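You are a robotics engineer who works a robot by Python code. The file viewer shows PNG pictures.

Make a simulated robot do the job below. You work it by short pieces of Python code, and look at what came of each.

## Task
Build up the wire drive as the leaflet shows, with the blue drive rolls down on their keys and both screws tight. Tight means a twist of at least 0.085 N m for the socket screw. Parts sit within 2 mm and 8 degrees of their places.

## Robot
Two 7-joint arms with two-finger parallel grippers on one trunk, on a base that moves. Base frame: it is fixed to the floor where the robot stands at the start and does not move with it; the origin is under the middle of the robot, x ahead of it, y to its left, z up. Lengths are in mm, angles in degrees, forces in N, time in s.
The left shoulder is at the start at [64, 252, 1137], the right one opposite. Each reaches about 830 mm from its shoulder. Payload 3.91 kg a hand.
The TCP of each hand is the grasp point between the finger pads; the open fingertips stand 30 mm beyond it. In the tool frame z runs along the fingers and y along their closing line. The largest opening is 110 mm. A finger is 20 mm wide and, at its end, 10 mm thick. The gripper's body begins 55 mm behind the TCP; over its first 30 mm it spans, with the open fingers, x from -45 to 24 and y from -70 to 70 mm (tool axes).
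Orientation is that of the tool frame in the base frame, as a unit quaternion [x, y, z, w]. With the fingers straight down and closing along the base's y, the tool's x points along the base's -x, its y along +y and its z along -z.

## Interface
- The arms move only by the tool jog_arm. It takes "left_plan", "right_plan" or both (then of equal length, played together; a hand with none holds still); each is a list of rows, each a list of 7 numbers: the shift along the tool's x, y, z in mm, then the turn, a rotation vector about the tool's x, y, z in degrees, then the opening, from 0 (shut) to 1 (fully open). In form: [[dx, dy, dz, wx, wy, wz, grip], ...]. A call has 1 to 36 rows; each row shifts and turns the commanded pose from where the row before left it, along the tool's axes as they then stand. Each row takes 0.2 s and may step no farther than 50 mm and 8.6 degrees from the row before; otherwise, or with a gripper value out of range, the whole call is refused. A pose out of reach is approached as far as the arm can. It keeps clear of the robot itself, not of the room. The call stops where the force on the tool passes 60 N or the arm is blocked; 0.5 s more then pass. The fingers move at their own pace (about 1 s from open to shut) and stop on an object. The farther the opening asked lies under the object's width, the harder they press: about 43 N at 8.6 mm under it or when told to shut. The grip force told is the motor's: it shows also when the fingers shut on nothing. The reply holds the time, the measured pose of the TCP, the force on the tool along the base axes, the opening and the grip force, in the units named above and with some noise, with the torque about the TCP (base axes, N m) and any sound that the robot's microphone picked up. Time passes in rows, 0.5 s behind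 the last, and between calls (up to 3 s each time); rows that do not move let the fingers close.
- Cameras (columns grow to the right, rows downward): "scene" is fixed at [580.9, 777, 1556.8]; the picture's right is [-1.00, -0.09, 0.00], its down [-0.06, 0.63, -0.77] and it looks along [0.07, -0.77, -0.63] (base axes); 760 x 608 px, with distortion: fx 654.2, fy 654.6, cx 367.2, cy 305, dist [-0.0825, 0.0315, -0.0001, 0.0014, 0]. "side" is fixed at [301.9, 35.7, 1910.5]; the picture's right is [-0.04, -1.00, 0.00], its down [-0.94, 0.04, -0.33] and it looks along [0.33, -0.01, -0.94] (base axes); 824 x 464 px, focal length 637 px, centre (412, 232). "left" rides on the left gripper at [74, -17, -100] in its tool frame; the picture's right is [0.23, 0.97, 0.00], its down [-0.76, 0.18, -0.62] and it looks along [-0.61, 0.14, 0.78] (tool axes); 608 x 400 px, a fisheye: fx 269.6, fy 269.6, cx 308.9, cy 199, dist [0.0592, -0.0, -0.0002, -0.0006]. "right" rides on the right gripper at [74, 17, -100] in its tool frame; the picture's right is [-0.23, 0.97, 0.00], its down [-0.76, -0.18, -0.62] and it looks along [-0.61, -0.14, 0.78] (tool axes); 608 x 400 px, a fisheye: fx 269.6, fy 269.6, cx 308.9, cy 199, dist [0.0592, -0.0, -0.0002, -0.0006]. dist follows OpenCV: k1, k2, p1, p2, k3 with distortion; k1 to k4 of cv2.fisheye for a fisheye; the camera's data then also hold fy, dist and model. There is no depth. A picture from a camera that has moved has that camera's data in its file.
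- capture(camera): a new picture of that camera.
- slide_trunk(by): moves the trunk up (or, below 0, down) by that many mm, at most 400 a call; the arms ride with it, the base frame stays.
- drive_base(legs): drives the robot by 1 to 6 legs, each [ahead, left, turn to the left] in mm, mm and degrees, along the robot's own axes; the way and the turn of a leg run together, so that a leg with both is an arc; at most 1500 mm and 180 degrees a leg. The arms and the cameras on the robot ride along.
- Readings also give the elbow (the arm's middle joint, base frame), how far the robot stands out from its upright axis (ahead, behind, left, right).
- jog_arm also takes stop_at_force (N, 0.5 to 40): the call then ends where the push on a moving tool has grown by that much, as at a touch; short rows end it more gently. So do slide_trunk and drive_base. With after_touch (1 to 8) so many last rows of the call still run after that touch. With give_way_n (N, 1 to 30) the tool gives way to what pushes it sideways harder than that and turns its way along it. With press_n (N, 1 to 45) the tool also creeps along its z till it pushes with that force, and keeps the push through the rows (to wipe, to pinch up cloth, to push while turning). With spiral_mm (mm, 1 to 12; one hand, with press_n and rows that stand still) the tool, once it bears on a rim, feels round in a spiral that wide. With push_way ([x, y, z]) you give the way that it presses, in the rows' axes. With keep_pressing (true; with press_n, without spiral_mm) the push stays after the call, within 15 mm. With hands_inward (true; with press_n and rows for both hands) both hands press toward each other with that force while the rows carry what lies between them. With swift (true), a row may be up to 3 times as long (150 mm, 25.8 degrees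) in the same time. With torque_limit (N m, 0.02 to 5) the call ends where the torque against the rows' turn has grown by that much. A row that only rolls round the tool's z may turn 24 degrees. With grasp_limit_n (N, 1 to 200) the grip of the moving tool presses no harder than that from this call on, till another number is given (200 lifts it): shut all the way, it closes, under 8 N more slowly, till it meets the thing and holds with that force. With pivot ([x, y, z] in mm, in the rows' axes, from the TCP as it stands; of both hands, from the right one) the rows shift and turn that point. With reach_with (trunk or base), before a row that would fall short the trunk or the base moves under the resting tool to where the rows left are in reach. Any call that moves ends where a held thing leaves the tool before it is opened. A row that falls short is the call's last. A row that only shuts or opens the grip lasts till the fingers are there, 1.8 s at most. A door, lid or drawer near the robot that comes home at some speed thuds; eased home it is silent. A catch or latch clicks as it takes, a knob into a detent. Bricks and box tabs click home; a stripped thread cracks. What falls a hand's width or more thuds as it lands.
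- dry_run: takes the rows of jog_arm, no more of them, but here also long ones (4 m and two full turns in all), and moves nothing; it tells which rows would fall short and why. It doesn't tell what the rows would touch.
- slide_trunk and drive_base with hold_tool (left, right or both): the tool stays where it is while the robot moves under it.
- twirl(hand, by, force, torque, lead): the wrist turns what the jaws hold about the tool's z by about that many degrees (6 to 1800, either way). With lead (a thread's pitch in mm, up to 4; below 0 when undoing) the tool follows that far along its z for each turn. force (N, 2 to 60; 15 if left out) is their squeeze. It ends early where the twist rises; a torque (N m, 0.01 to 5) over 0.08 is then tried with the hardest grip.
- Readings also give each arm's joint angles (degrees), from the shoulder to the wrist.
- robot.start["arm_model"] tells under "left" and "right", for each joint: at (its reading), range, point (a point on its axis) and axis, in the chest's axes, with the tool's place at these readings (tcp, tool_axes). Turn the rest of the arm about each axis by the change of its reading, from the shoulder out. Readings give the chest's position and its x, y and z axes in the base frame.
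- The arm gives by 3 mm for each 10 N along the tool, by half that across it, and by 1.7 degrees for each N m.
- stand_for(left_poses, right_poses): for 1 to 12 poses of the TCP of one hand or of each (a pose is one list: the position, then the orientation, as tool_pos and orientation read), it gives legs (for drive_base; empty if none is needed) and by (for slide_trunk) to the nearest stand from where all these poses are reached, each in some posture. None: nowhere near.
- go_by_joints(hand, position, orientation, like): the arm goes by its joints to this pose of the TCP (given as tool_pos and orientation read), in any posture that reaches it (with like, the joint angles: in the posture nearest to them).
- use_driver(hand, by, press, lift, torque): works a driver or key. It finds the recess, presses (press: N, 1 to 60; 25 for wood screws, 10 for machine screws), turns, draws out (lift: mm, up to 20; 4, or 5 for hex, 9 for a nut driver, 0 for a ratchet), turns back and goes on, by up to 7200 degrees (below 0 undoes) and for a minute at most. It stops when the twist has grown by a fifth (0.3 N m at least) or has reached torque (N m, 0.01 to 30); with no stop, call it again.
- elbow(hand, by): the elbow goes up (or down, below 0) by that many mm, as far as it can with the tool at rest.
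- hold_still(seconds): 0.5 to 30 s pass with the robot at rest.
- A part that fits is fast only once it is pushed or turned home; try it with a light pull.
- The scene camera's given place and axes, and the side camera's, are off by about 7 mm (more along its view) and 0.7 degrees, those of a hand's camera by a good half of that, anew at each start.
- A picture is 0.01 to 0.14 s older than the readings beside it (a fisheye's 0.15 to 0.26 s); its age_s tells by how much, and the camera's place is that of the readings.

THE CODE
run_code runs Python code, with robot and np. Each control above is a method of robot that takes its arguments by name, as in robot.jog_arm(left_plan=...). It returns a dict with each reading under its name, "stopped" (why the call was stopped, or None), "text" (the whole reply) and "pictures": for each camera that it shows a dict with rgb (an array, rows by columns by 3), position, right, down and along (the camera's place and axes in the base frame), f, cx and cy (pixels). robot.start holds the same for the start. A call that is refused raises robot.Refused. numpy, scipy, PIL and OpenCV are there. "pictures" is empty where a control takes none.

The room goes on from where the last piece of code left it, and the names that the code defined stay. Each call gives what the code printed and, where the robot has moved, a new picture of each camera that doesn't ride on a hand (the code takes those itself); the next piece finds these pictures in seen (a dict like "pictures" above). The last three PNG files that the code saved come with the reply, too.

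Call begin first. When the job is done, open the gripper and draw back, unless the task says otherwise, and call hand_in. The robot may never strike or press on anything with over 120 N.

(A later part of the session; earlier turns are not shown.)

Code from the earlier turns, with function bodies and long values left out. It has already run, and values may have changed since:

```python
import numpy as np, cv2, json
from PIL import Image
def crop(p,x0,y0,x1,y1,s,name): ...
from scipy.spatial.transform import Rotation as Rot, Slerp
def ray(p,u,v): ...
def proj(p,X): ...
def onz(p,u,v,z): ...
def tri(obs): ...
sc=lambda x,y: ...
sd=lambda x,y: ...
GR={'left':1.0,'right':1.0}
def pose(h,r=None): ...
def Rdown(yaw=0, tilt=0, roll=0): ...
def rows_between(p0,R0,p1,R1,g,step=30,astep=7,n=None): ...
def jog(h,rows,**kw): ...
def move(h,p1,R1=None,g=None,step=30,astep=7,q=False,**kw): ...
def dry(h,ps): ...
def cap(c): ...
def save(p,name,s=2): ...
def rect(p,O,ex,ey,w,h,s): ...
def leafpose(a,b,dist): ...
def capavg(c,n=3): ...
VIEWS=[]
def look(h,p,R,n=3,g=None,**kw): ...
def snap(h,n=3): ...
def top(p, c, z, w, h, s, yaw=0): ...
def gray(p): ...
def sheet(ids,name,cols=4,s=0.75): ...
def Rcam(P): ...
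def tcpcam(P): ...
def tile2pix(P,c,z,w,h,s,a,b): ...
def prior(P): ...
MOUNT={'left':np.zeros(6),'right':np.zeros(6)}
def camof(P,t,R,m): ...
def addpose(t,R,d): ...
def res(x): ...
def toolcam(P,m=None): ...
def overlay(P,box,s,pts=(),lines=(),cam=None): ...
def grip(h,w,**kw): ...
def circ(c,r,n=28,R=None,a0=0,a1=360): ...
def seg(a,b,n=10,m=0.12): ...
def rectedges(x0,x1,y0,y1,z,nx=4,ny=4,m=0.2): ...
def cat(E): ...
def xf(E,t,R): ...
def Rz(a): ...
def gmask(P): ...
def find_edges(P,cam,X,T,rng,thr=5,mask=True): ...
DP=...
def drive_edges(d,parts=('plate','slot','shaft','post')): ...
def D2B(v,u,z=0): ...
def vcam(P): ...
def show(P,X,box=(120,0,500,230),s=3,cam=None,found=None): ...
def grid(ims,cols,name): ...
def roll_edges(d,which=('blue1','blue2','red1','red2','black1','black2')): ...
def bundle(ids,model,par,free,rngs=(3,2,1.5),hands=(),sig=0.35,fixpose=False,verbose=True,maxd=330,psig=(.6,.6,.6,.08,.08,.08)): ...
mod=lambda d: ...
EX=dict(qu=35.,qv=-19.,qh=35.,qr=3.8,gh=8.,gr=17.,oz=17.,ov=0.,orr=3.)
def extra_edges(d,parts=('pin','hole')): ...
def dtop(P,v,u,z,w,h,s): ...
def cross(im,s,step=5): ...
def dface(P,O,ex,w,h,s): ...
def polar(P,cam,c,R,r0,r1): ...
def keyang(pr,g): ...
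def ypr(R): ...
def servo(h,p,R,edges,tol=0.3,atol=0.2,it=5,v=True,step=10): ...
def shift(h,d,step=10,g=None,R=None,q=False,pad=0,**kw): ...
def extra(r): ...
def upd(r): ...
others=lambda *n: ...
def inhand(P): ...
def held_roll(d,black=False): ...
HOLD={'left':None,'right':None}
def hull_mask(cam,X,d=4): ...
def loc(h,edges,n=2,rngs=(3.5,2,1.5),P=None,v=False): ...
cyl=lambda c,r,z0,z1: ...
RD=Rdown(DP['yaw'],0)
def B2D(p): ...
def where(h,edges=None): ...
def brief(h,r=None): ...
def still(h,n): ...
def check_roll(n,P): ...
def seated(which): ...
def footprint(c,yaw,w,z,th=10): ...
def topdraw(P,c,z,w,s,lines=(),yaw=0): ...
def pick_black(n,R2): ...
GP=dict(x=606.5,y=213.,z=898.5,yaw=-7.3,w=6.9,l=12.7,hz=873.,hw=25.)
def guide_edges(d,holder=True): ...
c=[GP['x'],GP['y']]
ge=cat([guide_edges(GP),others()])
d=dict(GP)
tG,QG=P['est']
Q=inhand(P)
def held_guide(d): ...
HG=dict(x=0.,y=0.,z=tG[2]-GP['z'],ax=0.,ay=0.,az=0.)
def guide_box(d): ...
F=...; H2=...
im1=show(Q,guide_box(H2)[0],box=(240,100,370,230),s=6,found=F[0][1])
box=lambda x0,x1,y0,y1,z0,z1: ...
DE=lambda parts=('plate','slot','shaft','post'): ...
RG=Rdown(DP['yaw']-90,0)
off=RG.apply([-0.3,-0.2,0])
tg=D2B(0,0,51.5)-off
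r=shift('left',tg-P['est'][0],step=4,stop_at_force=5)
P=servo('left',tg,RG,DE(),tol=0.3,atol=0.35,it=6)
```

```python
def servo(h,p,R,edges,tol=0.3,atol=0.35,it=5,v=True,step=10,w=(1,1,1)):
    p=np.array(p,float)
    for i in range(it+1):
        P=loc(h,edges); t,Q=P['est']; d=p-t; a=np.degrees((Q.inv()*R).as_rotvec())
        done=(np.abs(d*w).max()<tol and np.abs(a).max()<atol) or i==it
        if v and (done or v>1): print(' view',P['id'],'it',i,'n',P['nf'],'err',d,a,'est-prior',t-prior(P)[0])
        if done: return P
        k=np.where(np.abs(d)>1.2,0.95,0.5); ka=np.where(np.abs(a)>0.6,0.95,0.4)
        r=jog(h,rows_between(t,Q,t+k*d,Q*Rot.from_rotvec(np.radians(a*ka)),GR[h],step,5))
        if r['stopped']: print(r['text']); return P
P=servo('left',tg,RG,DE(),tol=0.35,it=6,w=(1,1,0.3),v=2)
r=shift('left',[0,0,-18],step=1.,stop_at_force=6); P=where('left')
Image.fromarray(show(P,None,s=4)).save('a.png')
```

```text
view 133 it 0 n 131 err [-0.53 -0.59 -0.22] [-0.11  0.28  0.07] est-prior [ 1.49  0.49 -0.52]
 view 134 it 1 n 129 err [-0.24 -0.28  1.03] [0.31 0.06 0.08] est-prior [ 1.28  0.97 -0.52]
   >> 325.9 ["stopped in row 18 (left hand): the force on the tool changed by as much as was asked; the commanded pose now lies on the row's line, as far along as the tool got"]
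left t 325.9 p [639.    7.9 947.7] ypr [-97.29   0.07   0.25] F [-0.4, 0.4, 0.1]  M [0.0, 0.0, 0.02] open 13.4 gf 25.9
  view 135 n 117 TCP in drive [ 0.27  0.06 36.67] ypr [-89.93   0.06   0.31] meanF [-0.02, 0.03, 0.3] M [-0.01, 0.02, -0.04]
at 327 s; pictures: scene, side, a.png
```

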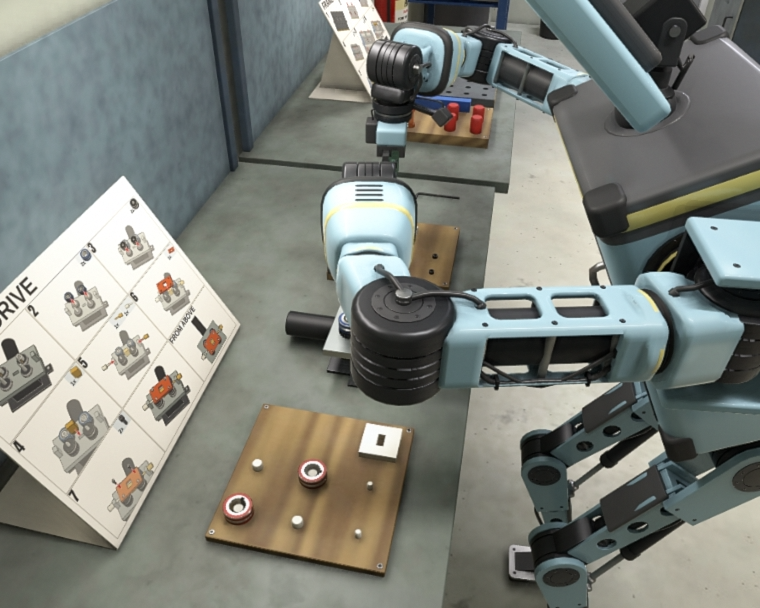

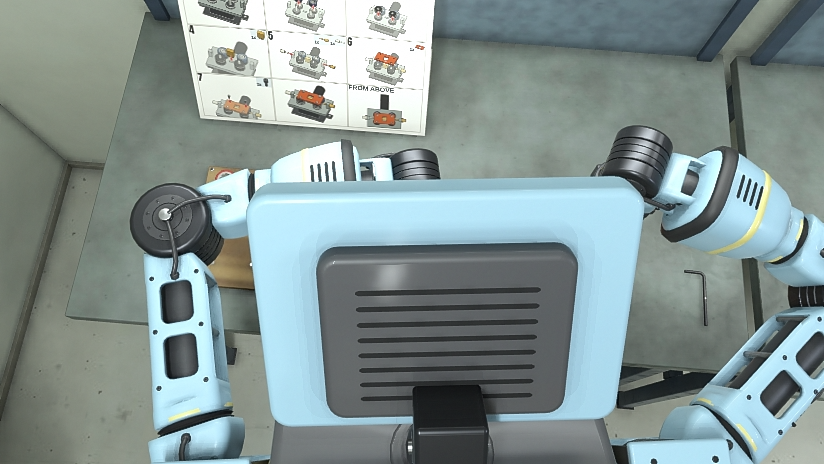

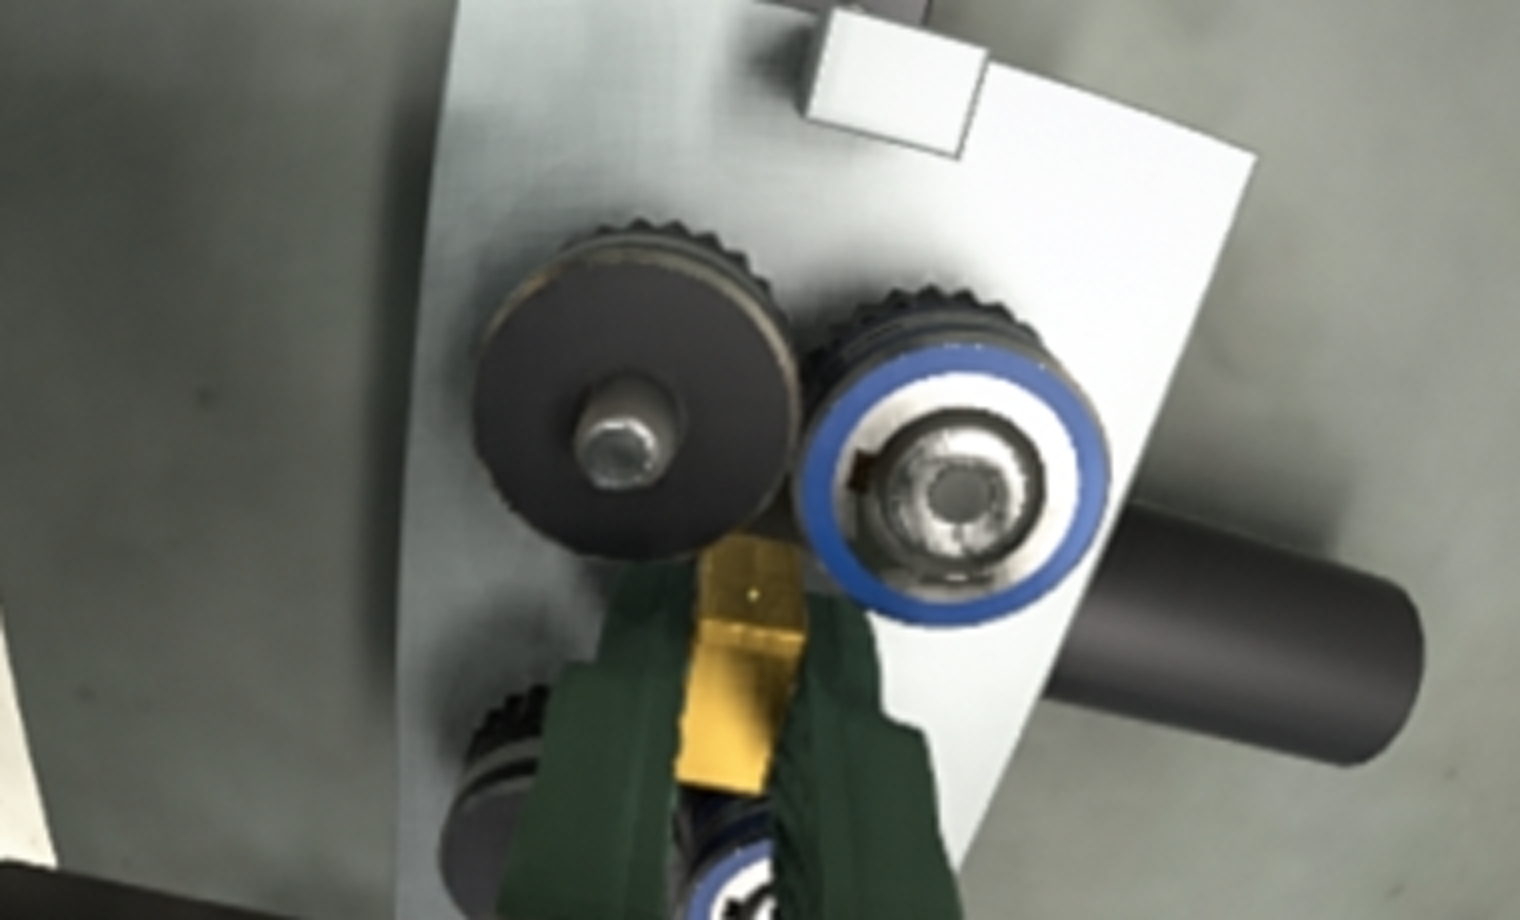

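```python
r=jog('left',still('left',6),press_n=12); brief('left'); P=where('left')
grip('left',22); HOLD['left']=None
shift('left',[0,0,35],step=5,q=True); P=where('left'); im1=show(P,None,s=3)
shift('left',[0,0,30],step=20,q=True)
grip('left',70)
hid=[]
for p,tilt in [(D2B(0,95,85),20),(D2B(0,120,55),30)]:
    move('left',p,Rdown(DP['yaw']-90,tilt),step=20,q=True); P=where('left'); hid.append(P['id'])
grid([im1,show(P,DE()[0],s=3)],1,'a.png')
grid([cross(dface(VIEWS[i],D2B(0,82,18.5),[-1,0,0],30,30,14),14) for i in hid],2,'b.png')
shift('left',[0,20,50],step=20,q=True)
move('left',[690,300,1020],Rdown(-20,0))
```

```text
left t 327.9 p [639.    7.9 947.6] ypr [-97.38   0.22   0.42] F [0.5, 1.6, 10.6] [-0.05, 0.93, 9.6] M [0.05, 0.1, -0.01] open 13.4 gf 26.0
  view 136 n 117 TCP in drive [ 0.23  0.07 36.7 ] ypr [-89.96   0.13   0.41] meanF [-0.11, 1.55, 10.46] M [0.1, 0.09, -0.01]
  view 137 n 155 TCP in drive [ 0.18 -0.03 65.95] ypr [-89.94   0.1    0.32] meanF [-0.2, 0.12, -0.38] M [0.01, 0.02, 0.01]
  view 138 n 213 TCP in drive [ 1.77 94.36 86.99] ypr [-90.06  19.68  -0.13] meanF [0.1, 0.41, -0.09] M [-0.01, -0.03, -0.01]
  view 139 n 151 TCP in drive [  0.2  119.79  55.26] ypr [-90.04  30.34  -0.15] meanF [0.02, 0.03, -0.13] M [0.01, -0.04, 0.01]
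left t 341.3 p [ 688.7  300.2 1019.6] ypr [-19.7    0.23   0.04] F [-0.2, -0.2, 0.3]  M [0.01, 0.0, -0.01] open 69.8 gf 0.0
at 341 s; pictures: scene, side, a.png, b.png
```

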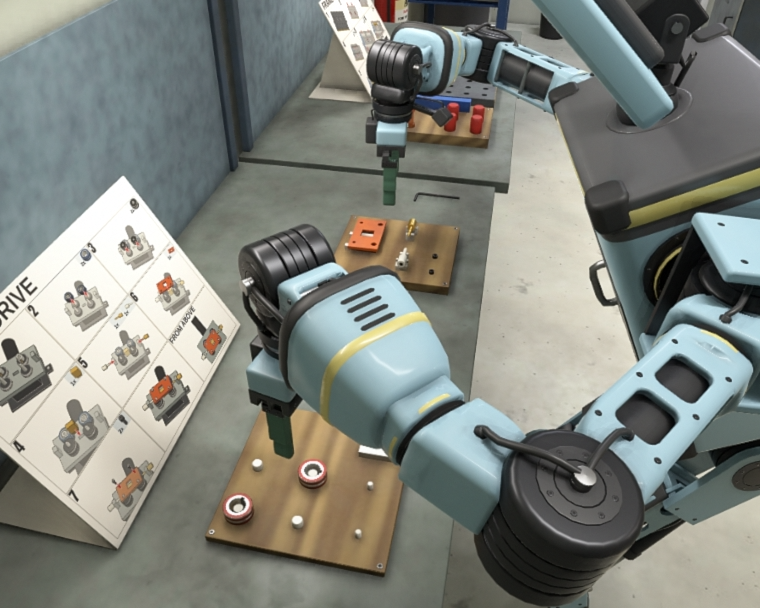

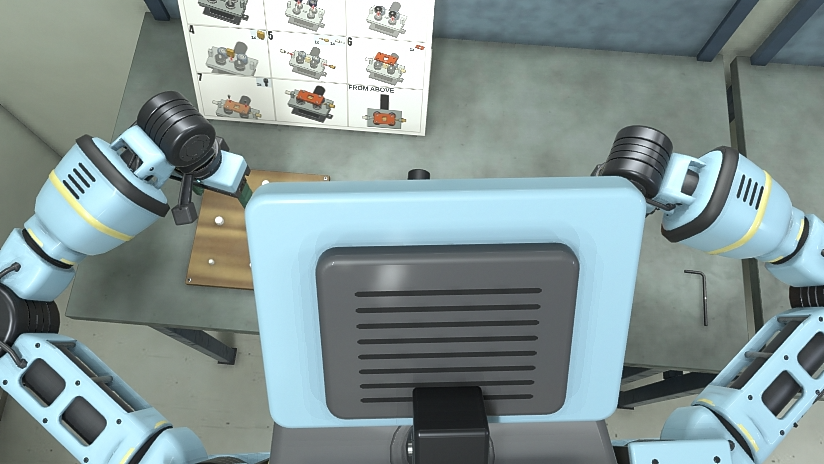

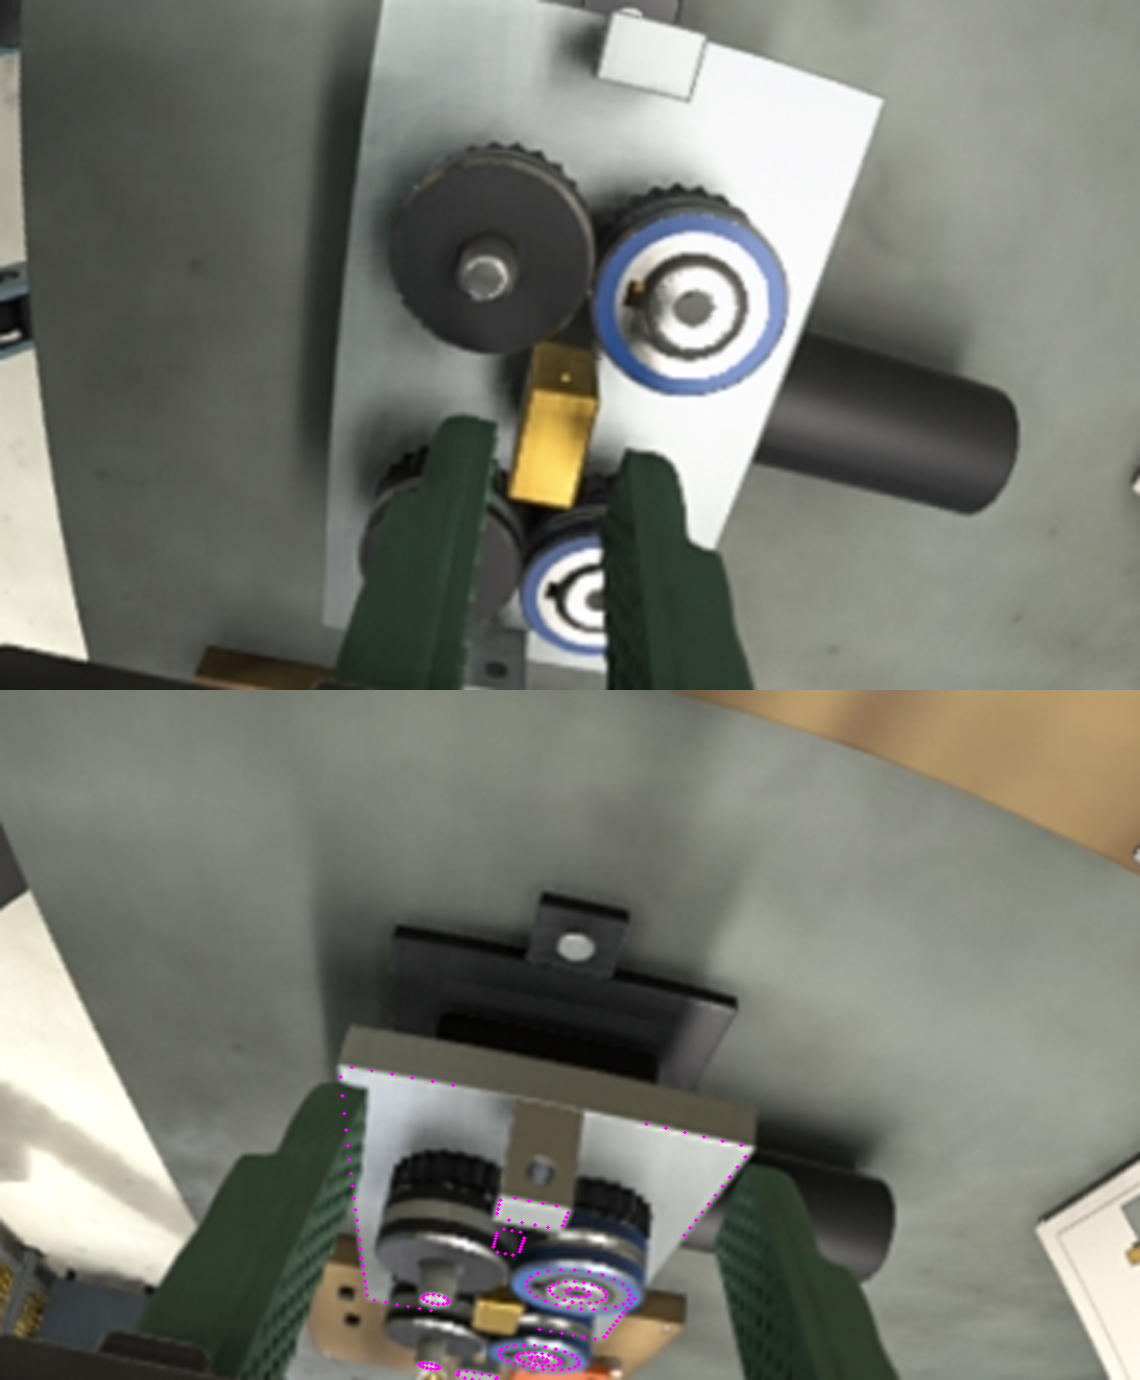

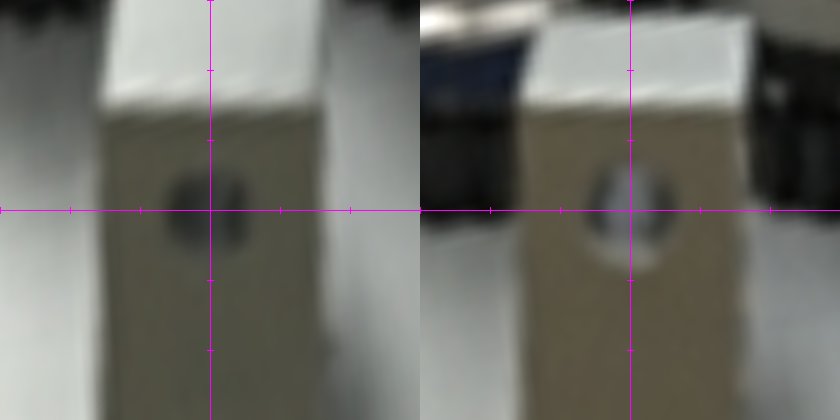

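```python
grid([top(vcam(VIEWS[i]),(610,-245),878,230,230,2.4,DP['yaw']) for i in (22,23,24,25,26,27)],3,'a.png')
grid([top(vcam(VIEWS[i]),(610,-245),878,230,230,2.4,DP['yaw']) for i in (28,29,30,31)],2,'b.png')
```

```text
at 341 s; pictures: a.png, b.png
```

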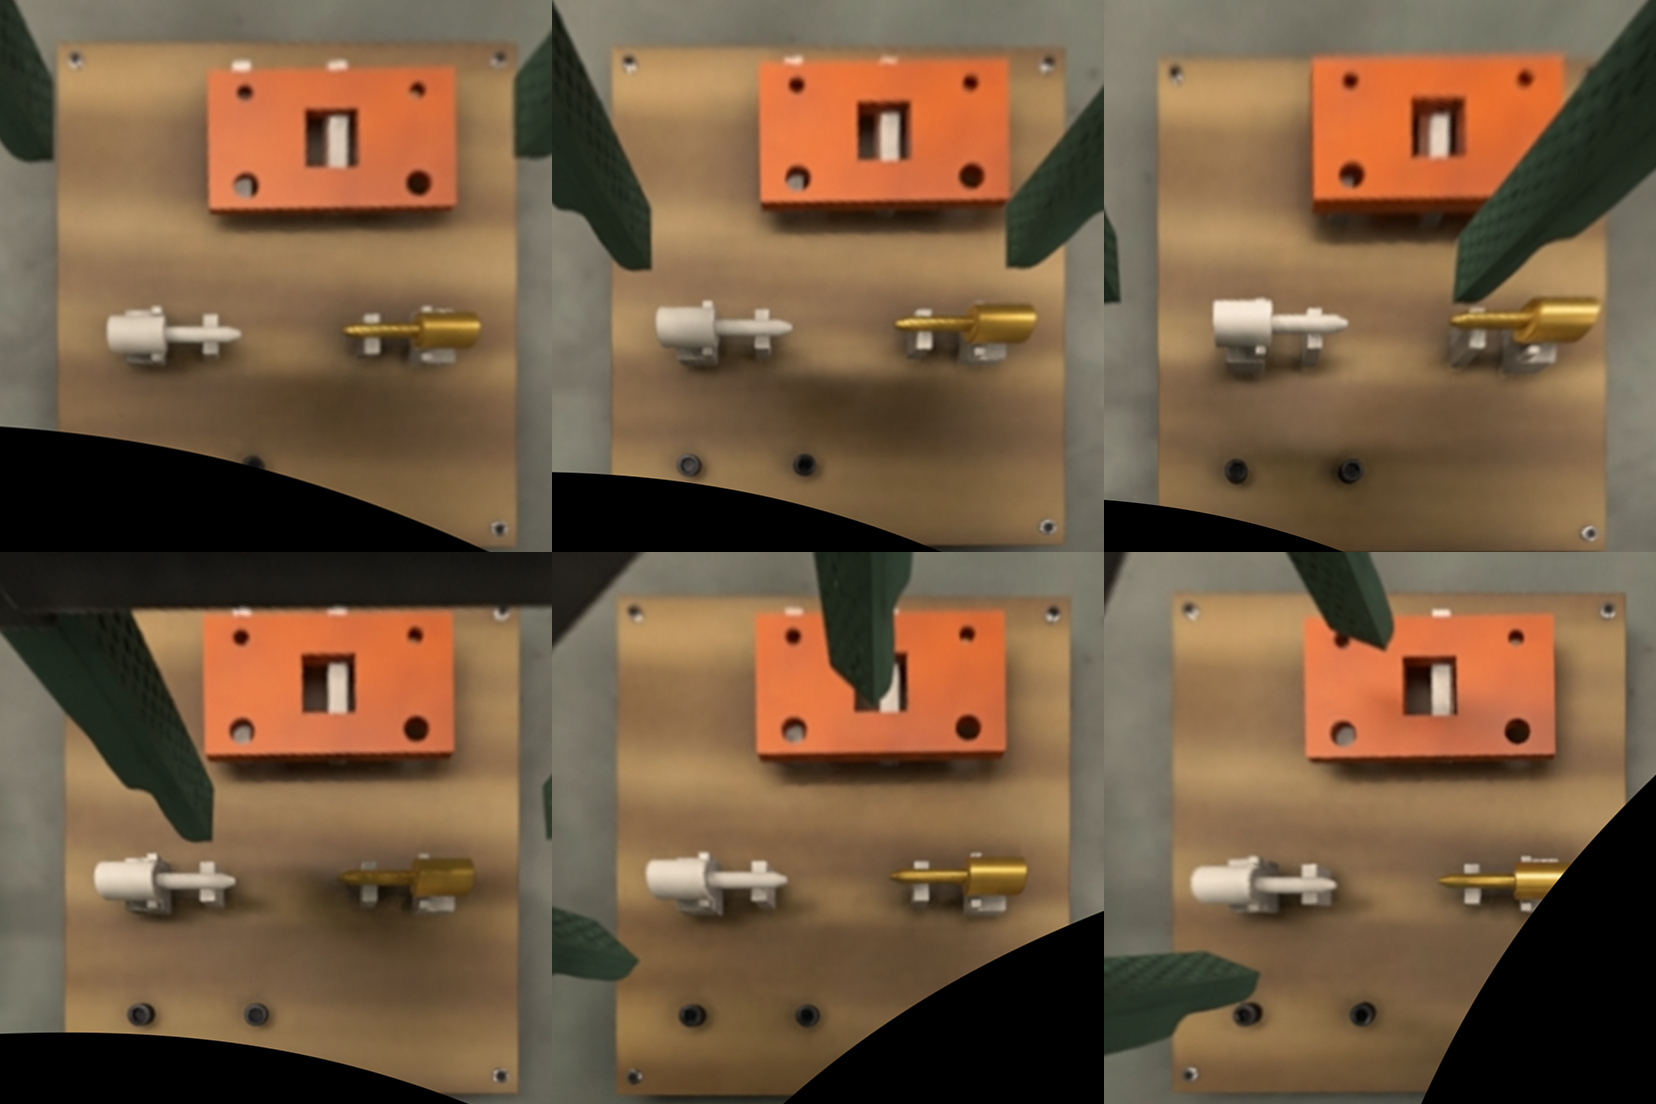

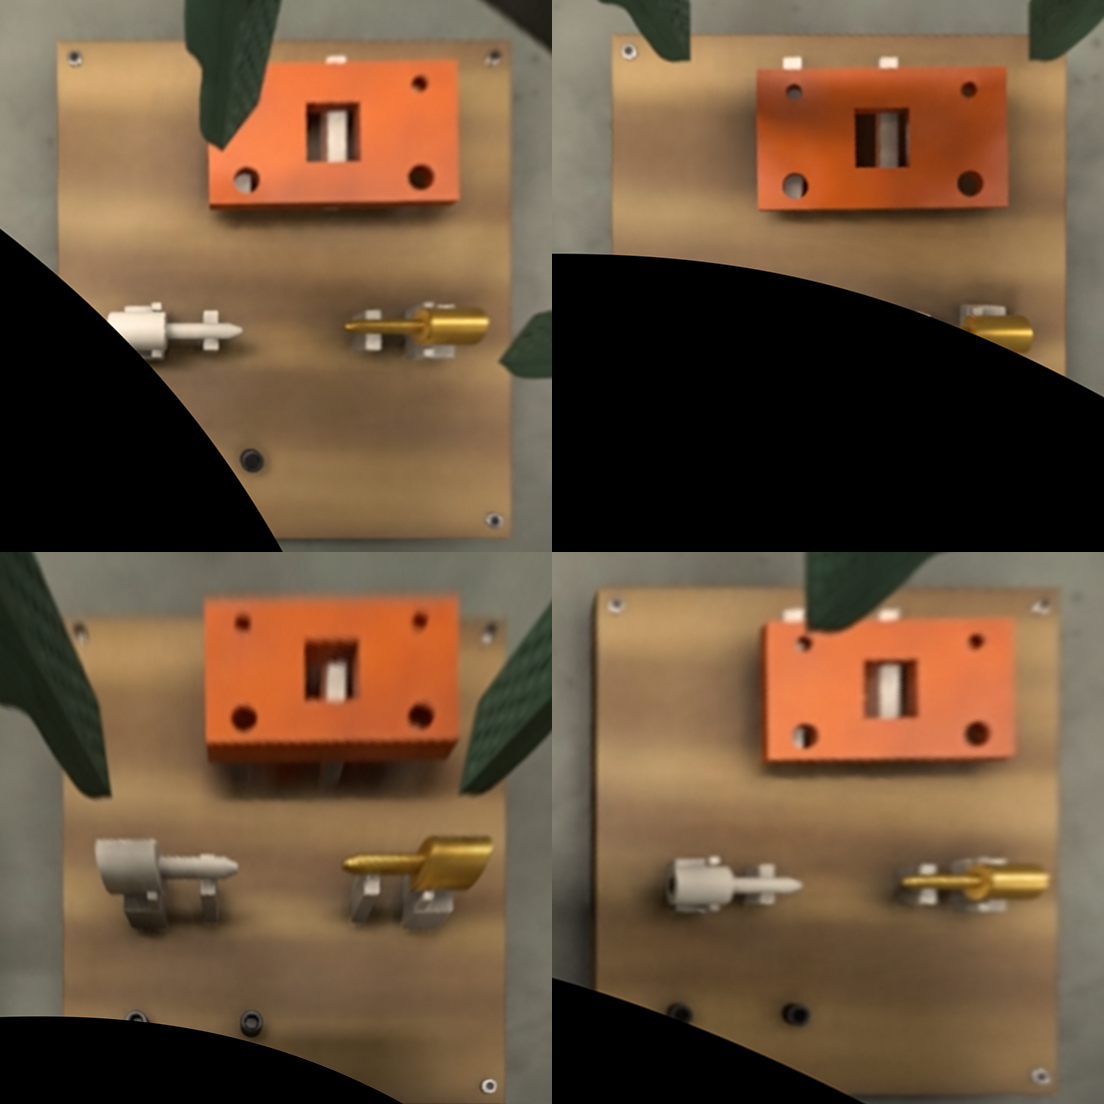

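```python
C0=np.array([610,-245,0.]); RY=Rz(DP['yaw'])
def R2B(v,u,z): return C0+RY.apply([v,u,z])
def B2R(p): return RY.inv().apply(np.array(p)-C0)
def tr(lst):
    X,e_=tri([(vcam(VIEWS[i]),*proj(vcam(VIEWS[i]),R2B(115-(b%552)/2.4,115-(a%552)/2.4,878))) for i,a,b in lst]); return B2R(X),max(e_)
for n,lst in dict(holeL=[(22,245,185),(23,797,177),(24,1351,175),(25,242,731),(26,794,730),(27,1343,733),(28,246,180),(29,795,185),(30,243,717)],
 holeR=[(22,418,183),(23,971,175),(25,416,728),(26,967,727),(27,1517,731),(28,420,177),(29,970,183),(30,421,716)],
 wtip=[(22,241,334),(23,792,327),(24,1348,324),(25,235,881),(26,787,880),(27,1336,885),(28,242,330),(30,238,866),(31,802,885)],
 btip=[(22,344,331),(23,895,324),(24,1451,321),(26,891,877),(27,1439,882),(28,346,327),(30,344,864),(31,902,882)],
 s1=[(23,689,465),(24,1236,471),(25,140,1014),(26,691,1015),(27,1246,1014)],
 s2=[(23,805,464),(24,1351,470),(25,257,1014),(26,807,1015),(27,1363,1014),(28,252,460),(30,251,1021)],
 FL=[(22,75,59),(23,629,63),(26,636,613),(27,1190,610),(28,74,58),(29,628,51)],FR=[(22,500,58),(23,1048,63),(26,1053,613),(27,1608,610),(28,493,57)],
 NR=[(22,500,528),(23,1048,527),(24,1590,533),(25,501,1075),(28,494,520),(30,489,1086)],NL=[(26,634,1076),(27,1190,1074)]).items(): print(n,*tr(lst))
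ims=[cv2.resize(VIEWS[i]['rgb'][y:y+60,x:x+130],None,fx=6,fy=6,interpolation=cv2.INTER_CUBIC) for i,x,y in[(30,310,60),(30,165,100),(24,250,95),(26,150,20),(27,300,115),(28,215,100)]]
grid(ims,2,'a.png')
```

```text
holeL [ 36.7   13.29 883.58] 1.3
holeR [ 37.37 -56.75 884.15] 1.45
wtip [-24.5   15.25 885.91] 1.26
btip [-23.22 -25.89 885.43] 1.4
s1 [-78.51  60.12 870.65] 0.68
s2 [-78.13   9.53 871.41] 0.95
FL [ 98.51  86.64 868.4 ] 1.11
FR [ 98.03 -97.52 869.02] 0.91
NR [-105.6   -98.49  867.23] 1.19
NL [-104.61   84.44  871.55] 0.31
at 341 s; pictures: a.png
```

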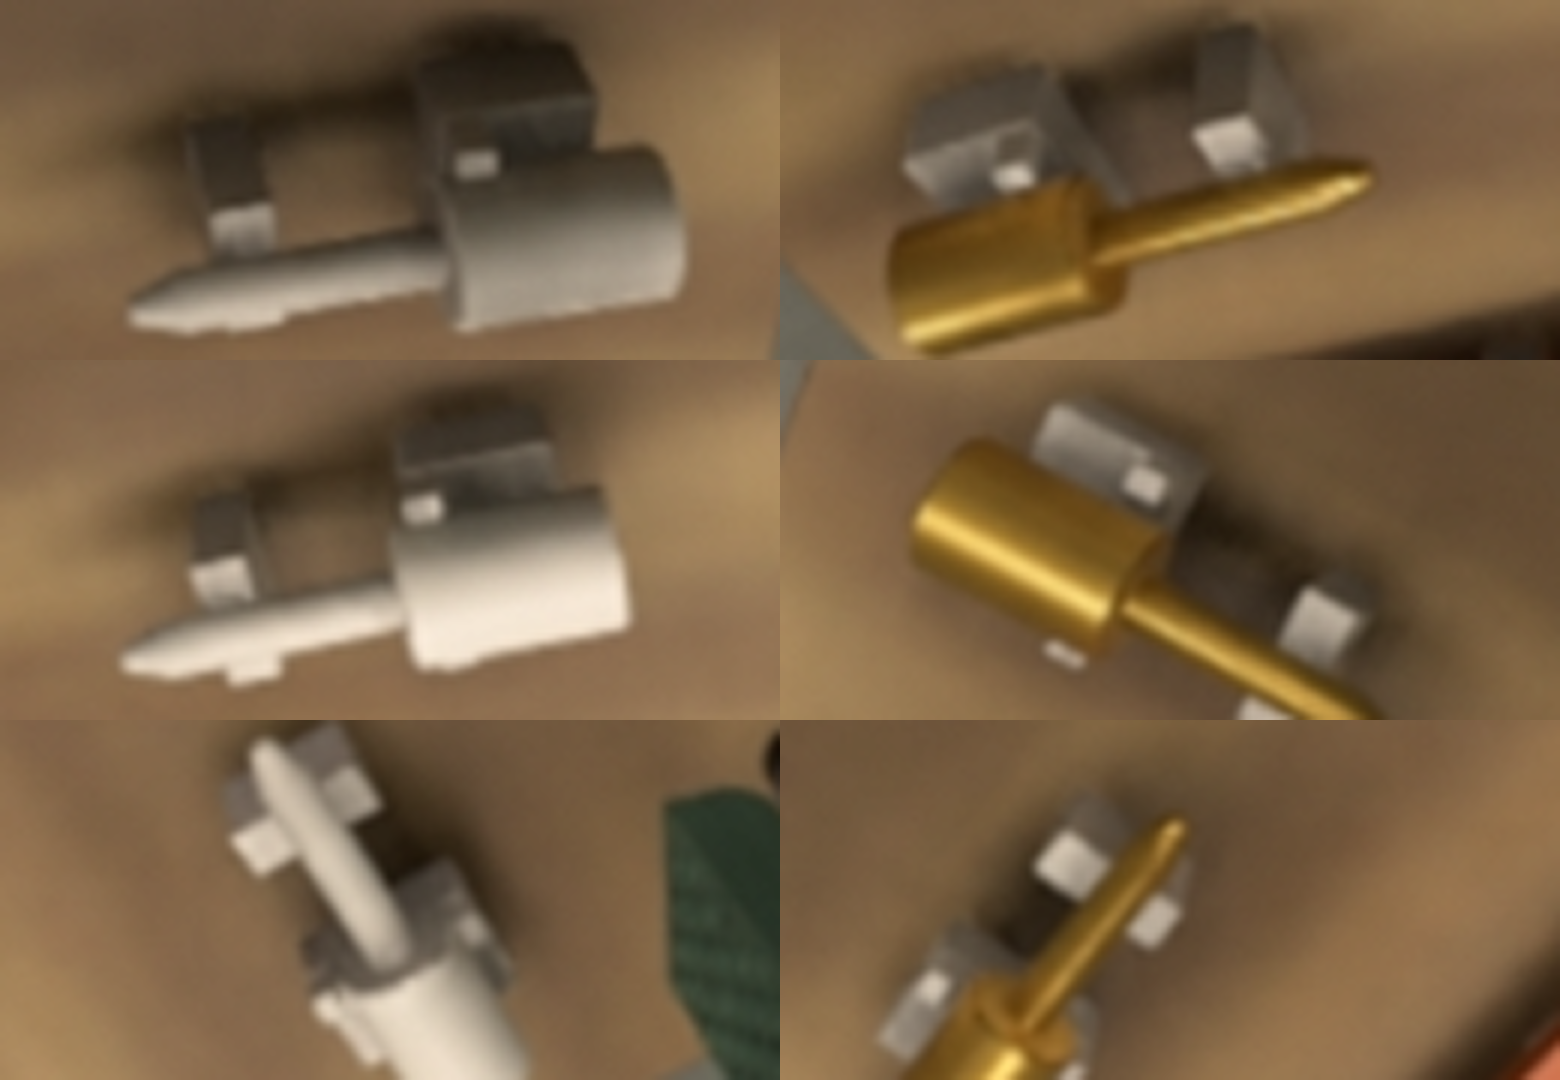

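```python
def bundle(ids,model,par,free,rngs=(3,2,1.5),hands=(),sig=0.35,fixpose=False,verbose=True,maxd=330,psig=(.6,.6,.6,.08,.08,.08),vd=False,thr=5):
    Vs=[VIEWS[i] for i in ids]; PRs=[prior(P) for P in Vs]; nf=len(free); nh=len(hands)
    D=np.array([np.r_[P['est'][0]-pr[0],np.degrees((P['est'][1]*pr[1].inv()).as_rotvec())] if 'est' in P else np.zeros(6) for P,pr in zip(Vs,PRs)])
    x=np.r_[[par[k] for k in free],np.ravel([MOUNT[h] for h in hands]),[] if fixpose else D.ravel()]; x0=x.copy()
    cpos=[vcam(P)['position'] for P in Vs]; cache={}
    def models(d):
        key=tuple(d[k] for k in free)
        if key not in cache:
            if len(cache)>200: cache.clear()
            cache[key]=[model(d,c) for c in cpos] if vd else [model(d)]*len(Vs)
        return cache[key]
    def unpack(x):
        d=dict(par); d.update(zip(free,x[:nf])); M=dict(MOUNT); M.update({h:x[nf+6*j:nf+6*j+6] for j,h in enumerate(hands)})
        Dd=D if fixpose else x[nf+6*nh:].reshape(-1,6)
        return d,M,Dd,[camof(P,*addpose(*pr,dd),M[P['hand']]) for P,pr,dd in zip(Vs,PRs,Dd)]
    for rng in rngs:
        d,M,Dd,cams=unpack(x); F=[]
        for P,c,(X,T) in zip(Vs,cams,models(d)):
            k,q,n=find_edges(P,c,X,T,rng,thr); g=np.linalg.norm(X[k]-c['position'],axis=1)<maxd; F.append((k[g],q[g],n[g]))
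        def res(x,w=None):
            d,M,Dd,cams=unpack(x)
            r=np.concatenate([((proj(c,X[k])-q)*n).sum(1)/sig if len(k) else np.zeros(0) for c,(k,q,n),(X,T) in zip(cams,F,models(d))])
            if w is None: return r
            return np.r_[r*w,(x[:nf]-x0[:nf])/10,[] if fixpose else (Dd/psig).ravel(),np.ravel([M[h]/[3,3,3,.5,.5,.5] for h in hands])]
        for it in range(3):
            r=res(x); w=0.5/np.sqrt(1+(r*sig/(0.35*rng))**2)
            r0=res(x,w); J=np.stack([(res(x+1e-3*np.eye(len(x))[j],w)-r0)/1e-3 for j in range(len(x))],1)
            x=x-np.linalg.lstsq(J,r0,rcond=None)[0]
    d,M,Dd,cams=unpack(x); sd_=np.sqrt(np.diag(np.linalg.inv(J.T@J)))
    par.update({k:float(d[k]) for k in free}); MOUNT.update(M)
    if not fixpose:
        for P,pr,dd in zip(Vs,PRs,Dd): P['est']=addpose(*pr,dd)
    r=res(x)*sig
    if verbose:
        print('n',len(r),'median |r| px',np.median(np.abs(r)).round(3),' '.join(f'{k}={d[k]:.2f}({s:.2f})' for k,s in zip(free,sd_)))
        for j,h in enumerate(hands): print('mount',h,M[h],sd_[nf+6*j:nf+6*j+6])
        if not fixpose: print('pose dev std',Dd.std(0))
    return F
BP=dict(bv=-3.7,bu=-6.,bz=868.,byaw=0.,ba=110.,bb=100.,sv_=102.,su_=92.,
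        cv=55.8,cu=-21.7,cz=883.8,cyaw=0.55,cl=50.,cw=28.,wl=10.5,ww=12.,hb=5.2,hs=3.2,hu=35.,hv=18.8,
        s1v=-78.5,s1u=60.1,s2v=-78.1,s2u=9.5,sz=873.,shr=4.3)
def board_edges(d):
    E=rectedges(-d['ba'],d['ba'],-d['bb'],d['bb'],0,14,14,0.03)+[circ((s*d['sv_'],t*d['su_'],0),3.3,10) for s in(1,-1) for t in(1,-1)]
    return xf(cat(E),R2B(d['bv'],d['bu'],d['bz']),Rz(DP['yaw']+d['byaw']))
def cover_local(d,n=1):
    E=rectedges(-d['cw'],d['cw'],-d['cl'],d['cl'],0,8*n,14*n,0.06)+rectedges(-d['ww'],d['ww'],-d['wl'],d['wl'],0,4*n,4*n)
    E+=[circ((-d['hv'],s*d['hu'],0),d['hb'],12*n) for s in(1,-1)]+[circ((d['hv'],s*d['hu'],0),d['hs'],10*n) for s in(1,-1)]
    return cat(E)
def cover_edges(d): return xf(cover_local(d),R2B(d['cv'],d['cu'],d['cz']),Rz(DP['yaw']+d['cyaw']))
def screw_edges(d,which=(1,2)): return cat([circ(R2B(d[f's{i}v'],d[f's{i}u'],d['sz']),d['shr'],16) for i in which])
rb=list(range(22,31))
F=bundle(rb,lambda d:cat([board_edges(d),cover_edges(d)]),BP,[k for k in BP if k not in('s1v','s1u','s2v','s2u','sz','shr')],rngs=(4,2.5,1.5,1.5))
def sil(c,ax,r,s0,s1,cam,n=6,r1=None):
    # the two outline edges of a cylinder or cone as seen from cam
    E=[]; r1=r if r1 is None else r1; w=cam-c; w=w-(w@ax)*ax; L=np.linalg.norm(w); w=w/L; t=np.cross(ax,w)
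    for s in(1,-1):
        nn=w*r/L+s*t*np.sqrt(1-(r/L)**2); E.append(seg(c+ax*s0+nn*r,c+ax*s1+nn*r1,n,0.05))
    return E
def arc(c,ax,r,cam,n=7,a=55):
    w=cam-c; w=w-(w@ax)*ax; w/=np.linalg.norm(w); t=np.cross(ax,w); al=np.radians(np.linspace(-a,a,n))[:,None]
    return c+r*(w*np.cos(al)+t*np.sin(al)), -w*np.sin(al)+t*np.cos(al)
def pin_local(tip,ax,g,cam):
    # ax points from the tip to the head
    E=sil(tip,ax,g['r'],8,g['L']-2,cam,10)+sil(tip,ax,g['R'],g['L']+1,g['L']+g['H']-1,cam,8)+sil(tip,ax,g['r0'],0.5,6,cam,3,g['r']-0.2)
    E+=[arc(tip+ax*g['L'],ax,g['R'],cam),arc(tip+ax*(g['L']+g['H']),ax,g['R'],cam)]
    return cat(E)
def pin_edges(g,cam):
    ax=Rz(DP['yaw']+g['yaw']).apply([0,g['s']*np.cos(np.radians(g['pit'])),np.sin(np.radians(g['pit']))])
    return pin_local(R2B(g['v'],g['u'],g['z']),ax,g,cam)
WG=dict(v=-24.5,u=15.2,z=885.7,yaw=0.,pit=0.,s=1,r=3.,R=7.5,L=30.,H=22.,r0=1.2)
BG=dict(v=-23.2,u=-25.9,z=885.5,yaw=0.,pit=0.,s=-1,r=2.6,R=7.,L=30.,H=22.,r0=1.)
for g in(WG,BG): bundle(rb,pin_edges,g,['v','u','z','yaw','pit','r','R','L','H'],fixpose=True,vd=True,rngs=(3,2,1.5))
bundle(rb,screw_edges,BP,['s1v','s1u','s2v','s2u','sz','shr'],fixpose=True)
def allR(P): c=vcam(P)['position']; return cat([board_edges(BP),cover_edges(BP),screw_edges(BP),pin_edges(WG,c),pin_edges(BG,c)])
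grid([show(VIEWS[i],allR(VIEWS[i])[0],s=3,box=(140,0,430,250)) for i in(23,26,27,30)],2,'a.png')
```

```text
n 1188 median |r| px 0.138 bv=-3.46(0.34) bu=-5.22(0.22) bz=867.50(0.69) byaw=0.14(0.05) ba=110.07(0.41) bb=99.93(0.38) sv_=103.83(0.40) su_=91.93(0.37) cv=56.05(0.50) cu=-21.58(0.23) cz=883.47(0.62) cyaw=0.75(0.06) cl=50.25(0.19) cw=28.29(0.11) wl=10.69(0.08) ww=11.89(0.10) hb=5.02(0.05) hs=2.88(0.06) hu=35.13(0.14) hv=18.87(0.09)
pose dev std [0.51 0.24 0.23 0.02 0.02 0.03]
n 389 median |r| px 0.299 v=-24.36(0.11) u=15.24(0.37) z=886.48(0.28) yaw=-0.38(0.21) pit=-1.86(0.48) r=2.66(0.05) R=7.25(0.07) L=30.29(0.38) H=22.18(0.13)
n 365 median |r| px 0.253 v=-22.99(0.14) u=-28.04(0.55) z=884.32(0.28) yaw=0.44(0.24) pit=0.87(0.51) r=2.60(0.05) R=7.40(0.05) L=27.89(0.54) H=21.29(0.17)
n 173 median |r| px 0.362 s1v=-78.74(0.10) s1u=60.00(0.11) s2v=-78.53(0.07) s2u=9.65(0.07) sz=871.99(0.23) shr=5.09(0.05)
at 341 s; pictures: a.png
```

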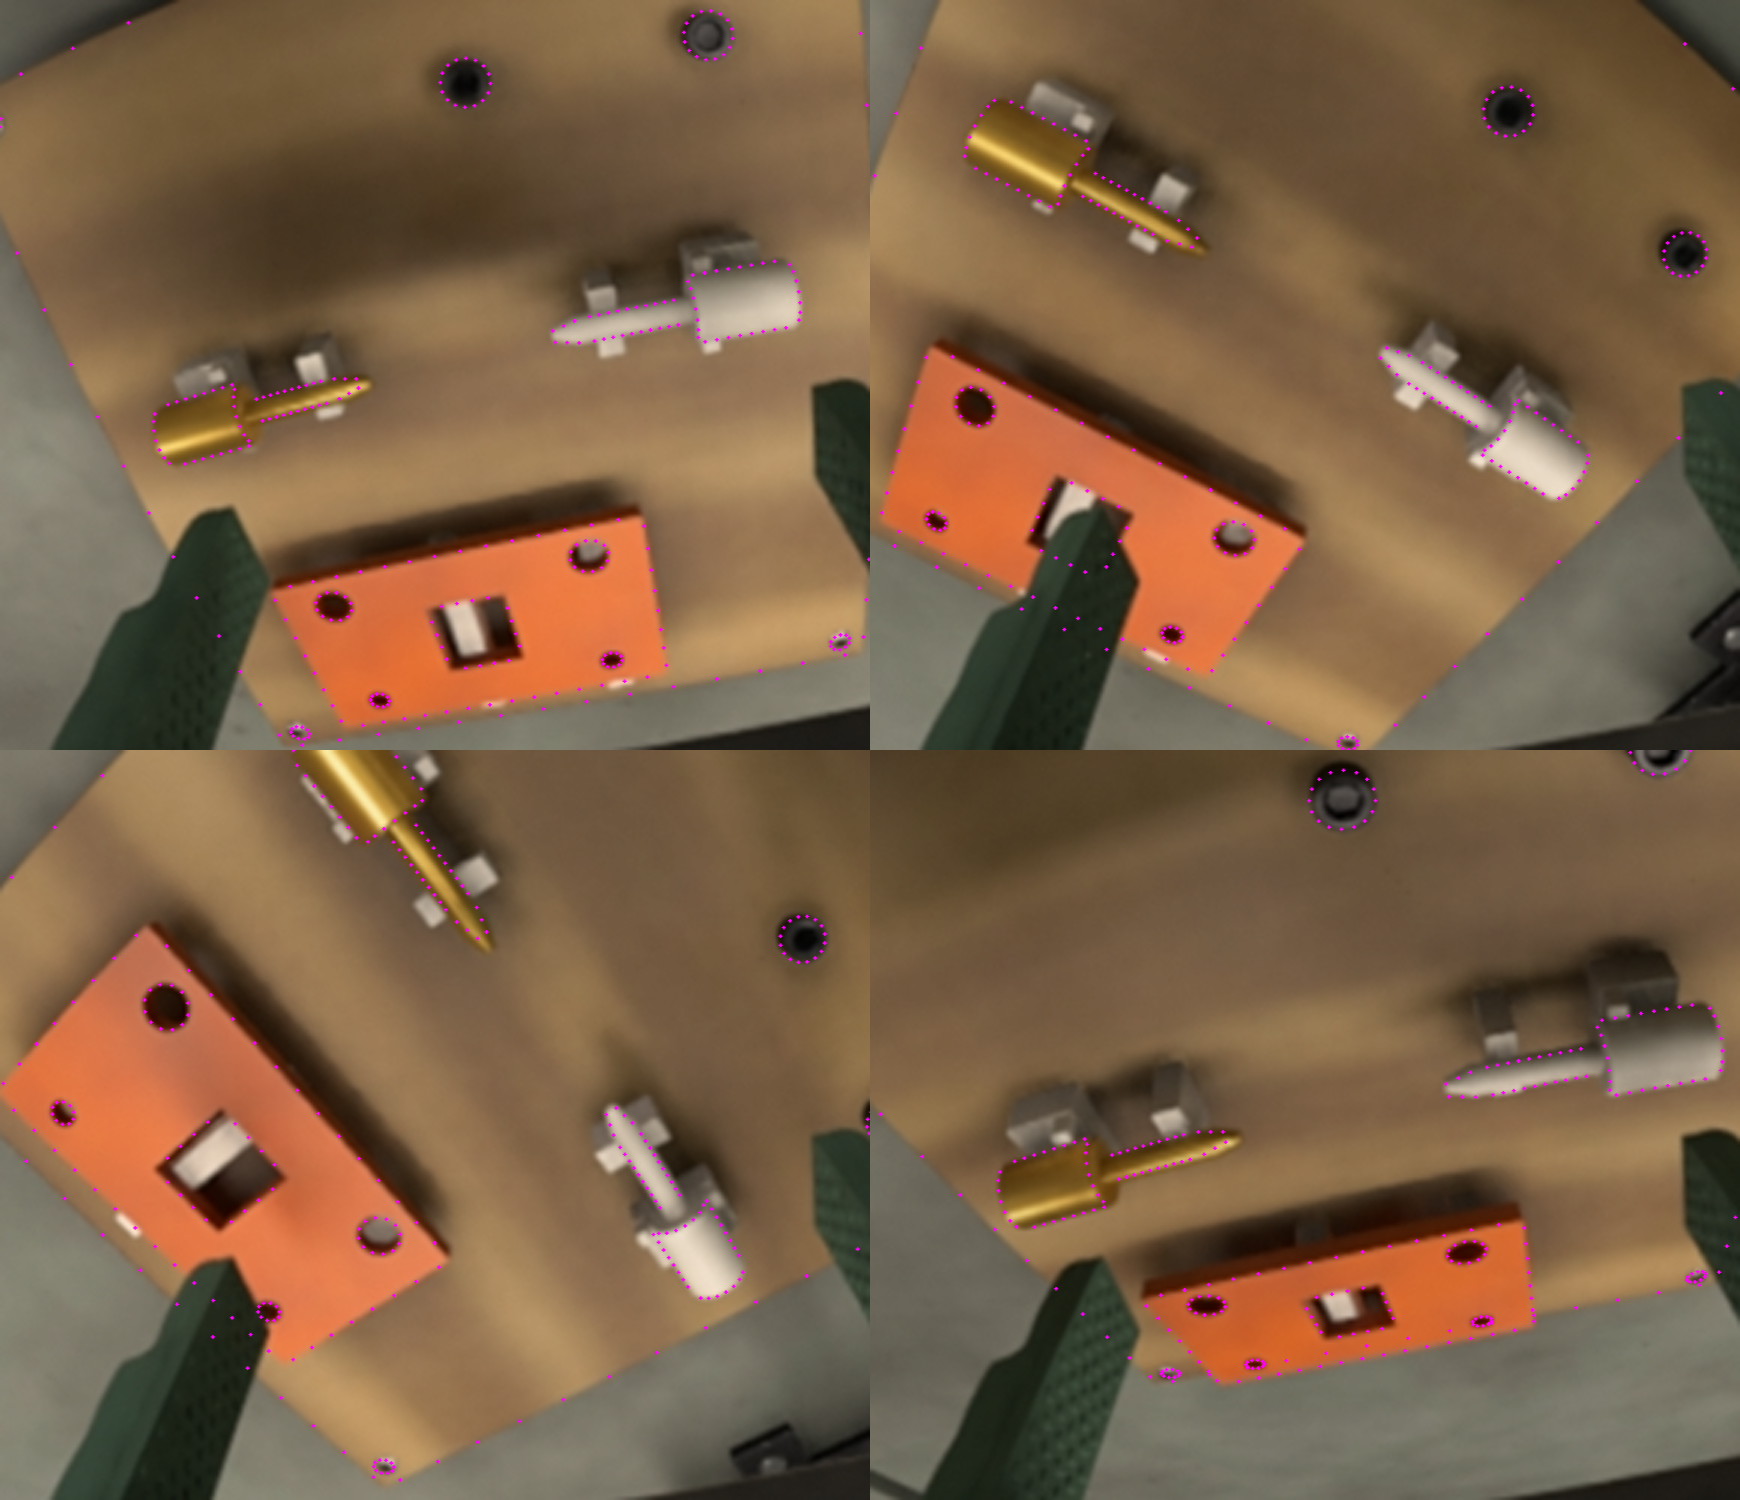

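```python
RG=Rdown(DP['yaw']-90,0)
def dry2(h,ps):
    p0,R0=pose(h); rows=[]
    for p1,R1 in ps:
        rows+=rows_between(p0,R0,np.array(p1,float),R1,GR[h],120,30); p0,R0=np.array(p1,float),R1
    r=robot.dry_run(**{h+'_plan':rows}); print(len(rows),r['text'])
wp=R2B(-24.4,63.5,912)
dry2('right',[(wp+[0,0,60],RG),(wp,RG),(wp+[0,0,100],RG),(D2B(0,140,100),RG),(D2B(0,140,45),RG),(D2B(0,100,45),RG)])
bp=R2B(-23,-74,912)
dry2('right',[(bp+[0,0,60],RG),(bp,RG),(bp+[0,0,100],RG),(D2B(0,-140,100),RG),(D2B(0,-140,45),RG),(D2B(0,-100,45),RG)])
sp=R2B(-78.7,60,898)
dry2('right',[(sp+[0,0,60],RD),(sp,RD),(R2B(-78.7,9.6,898),RD),(D2B(19,35,100),RD),(D2B(19,35,62),RD)])
```

```text
11 every row is in reach
10 every row is in reach
8 every row is in reach
at 341 s; pictures: scene, side
```

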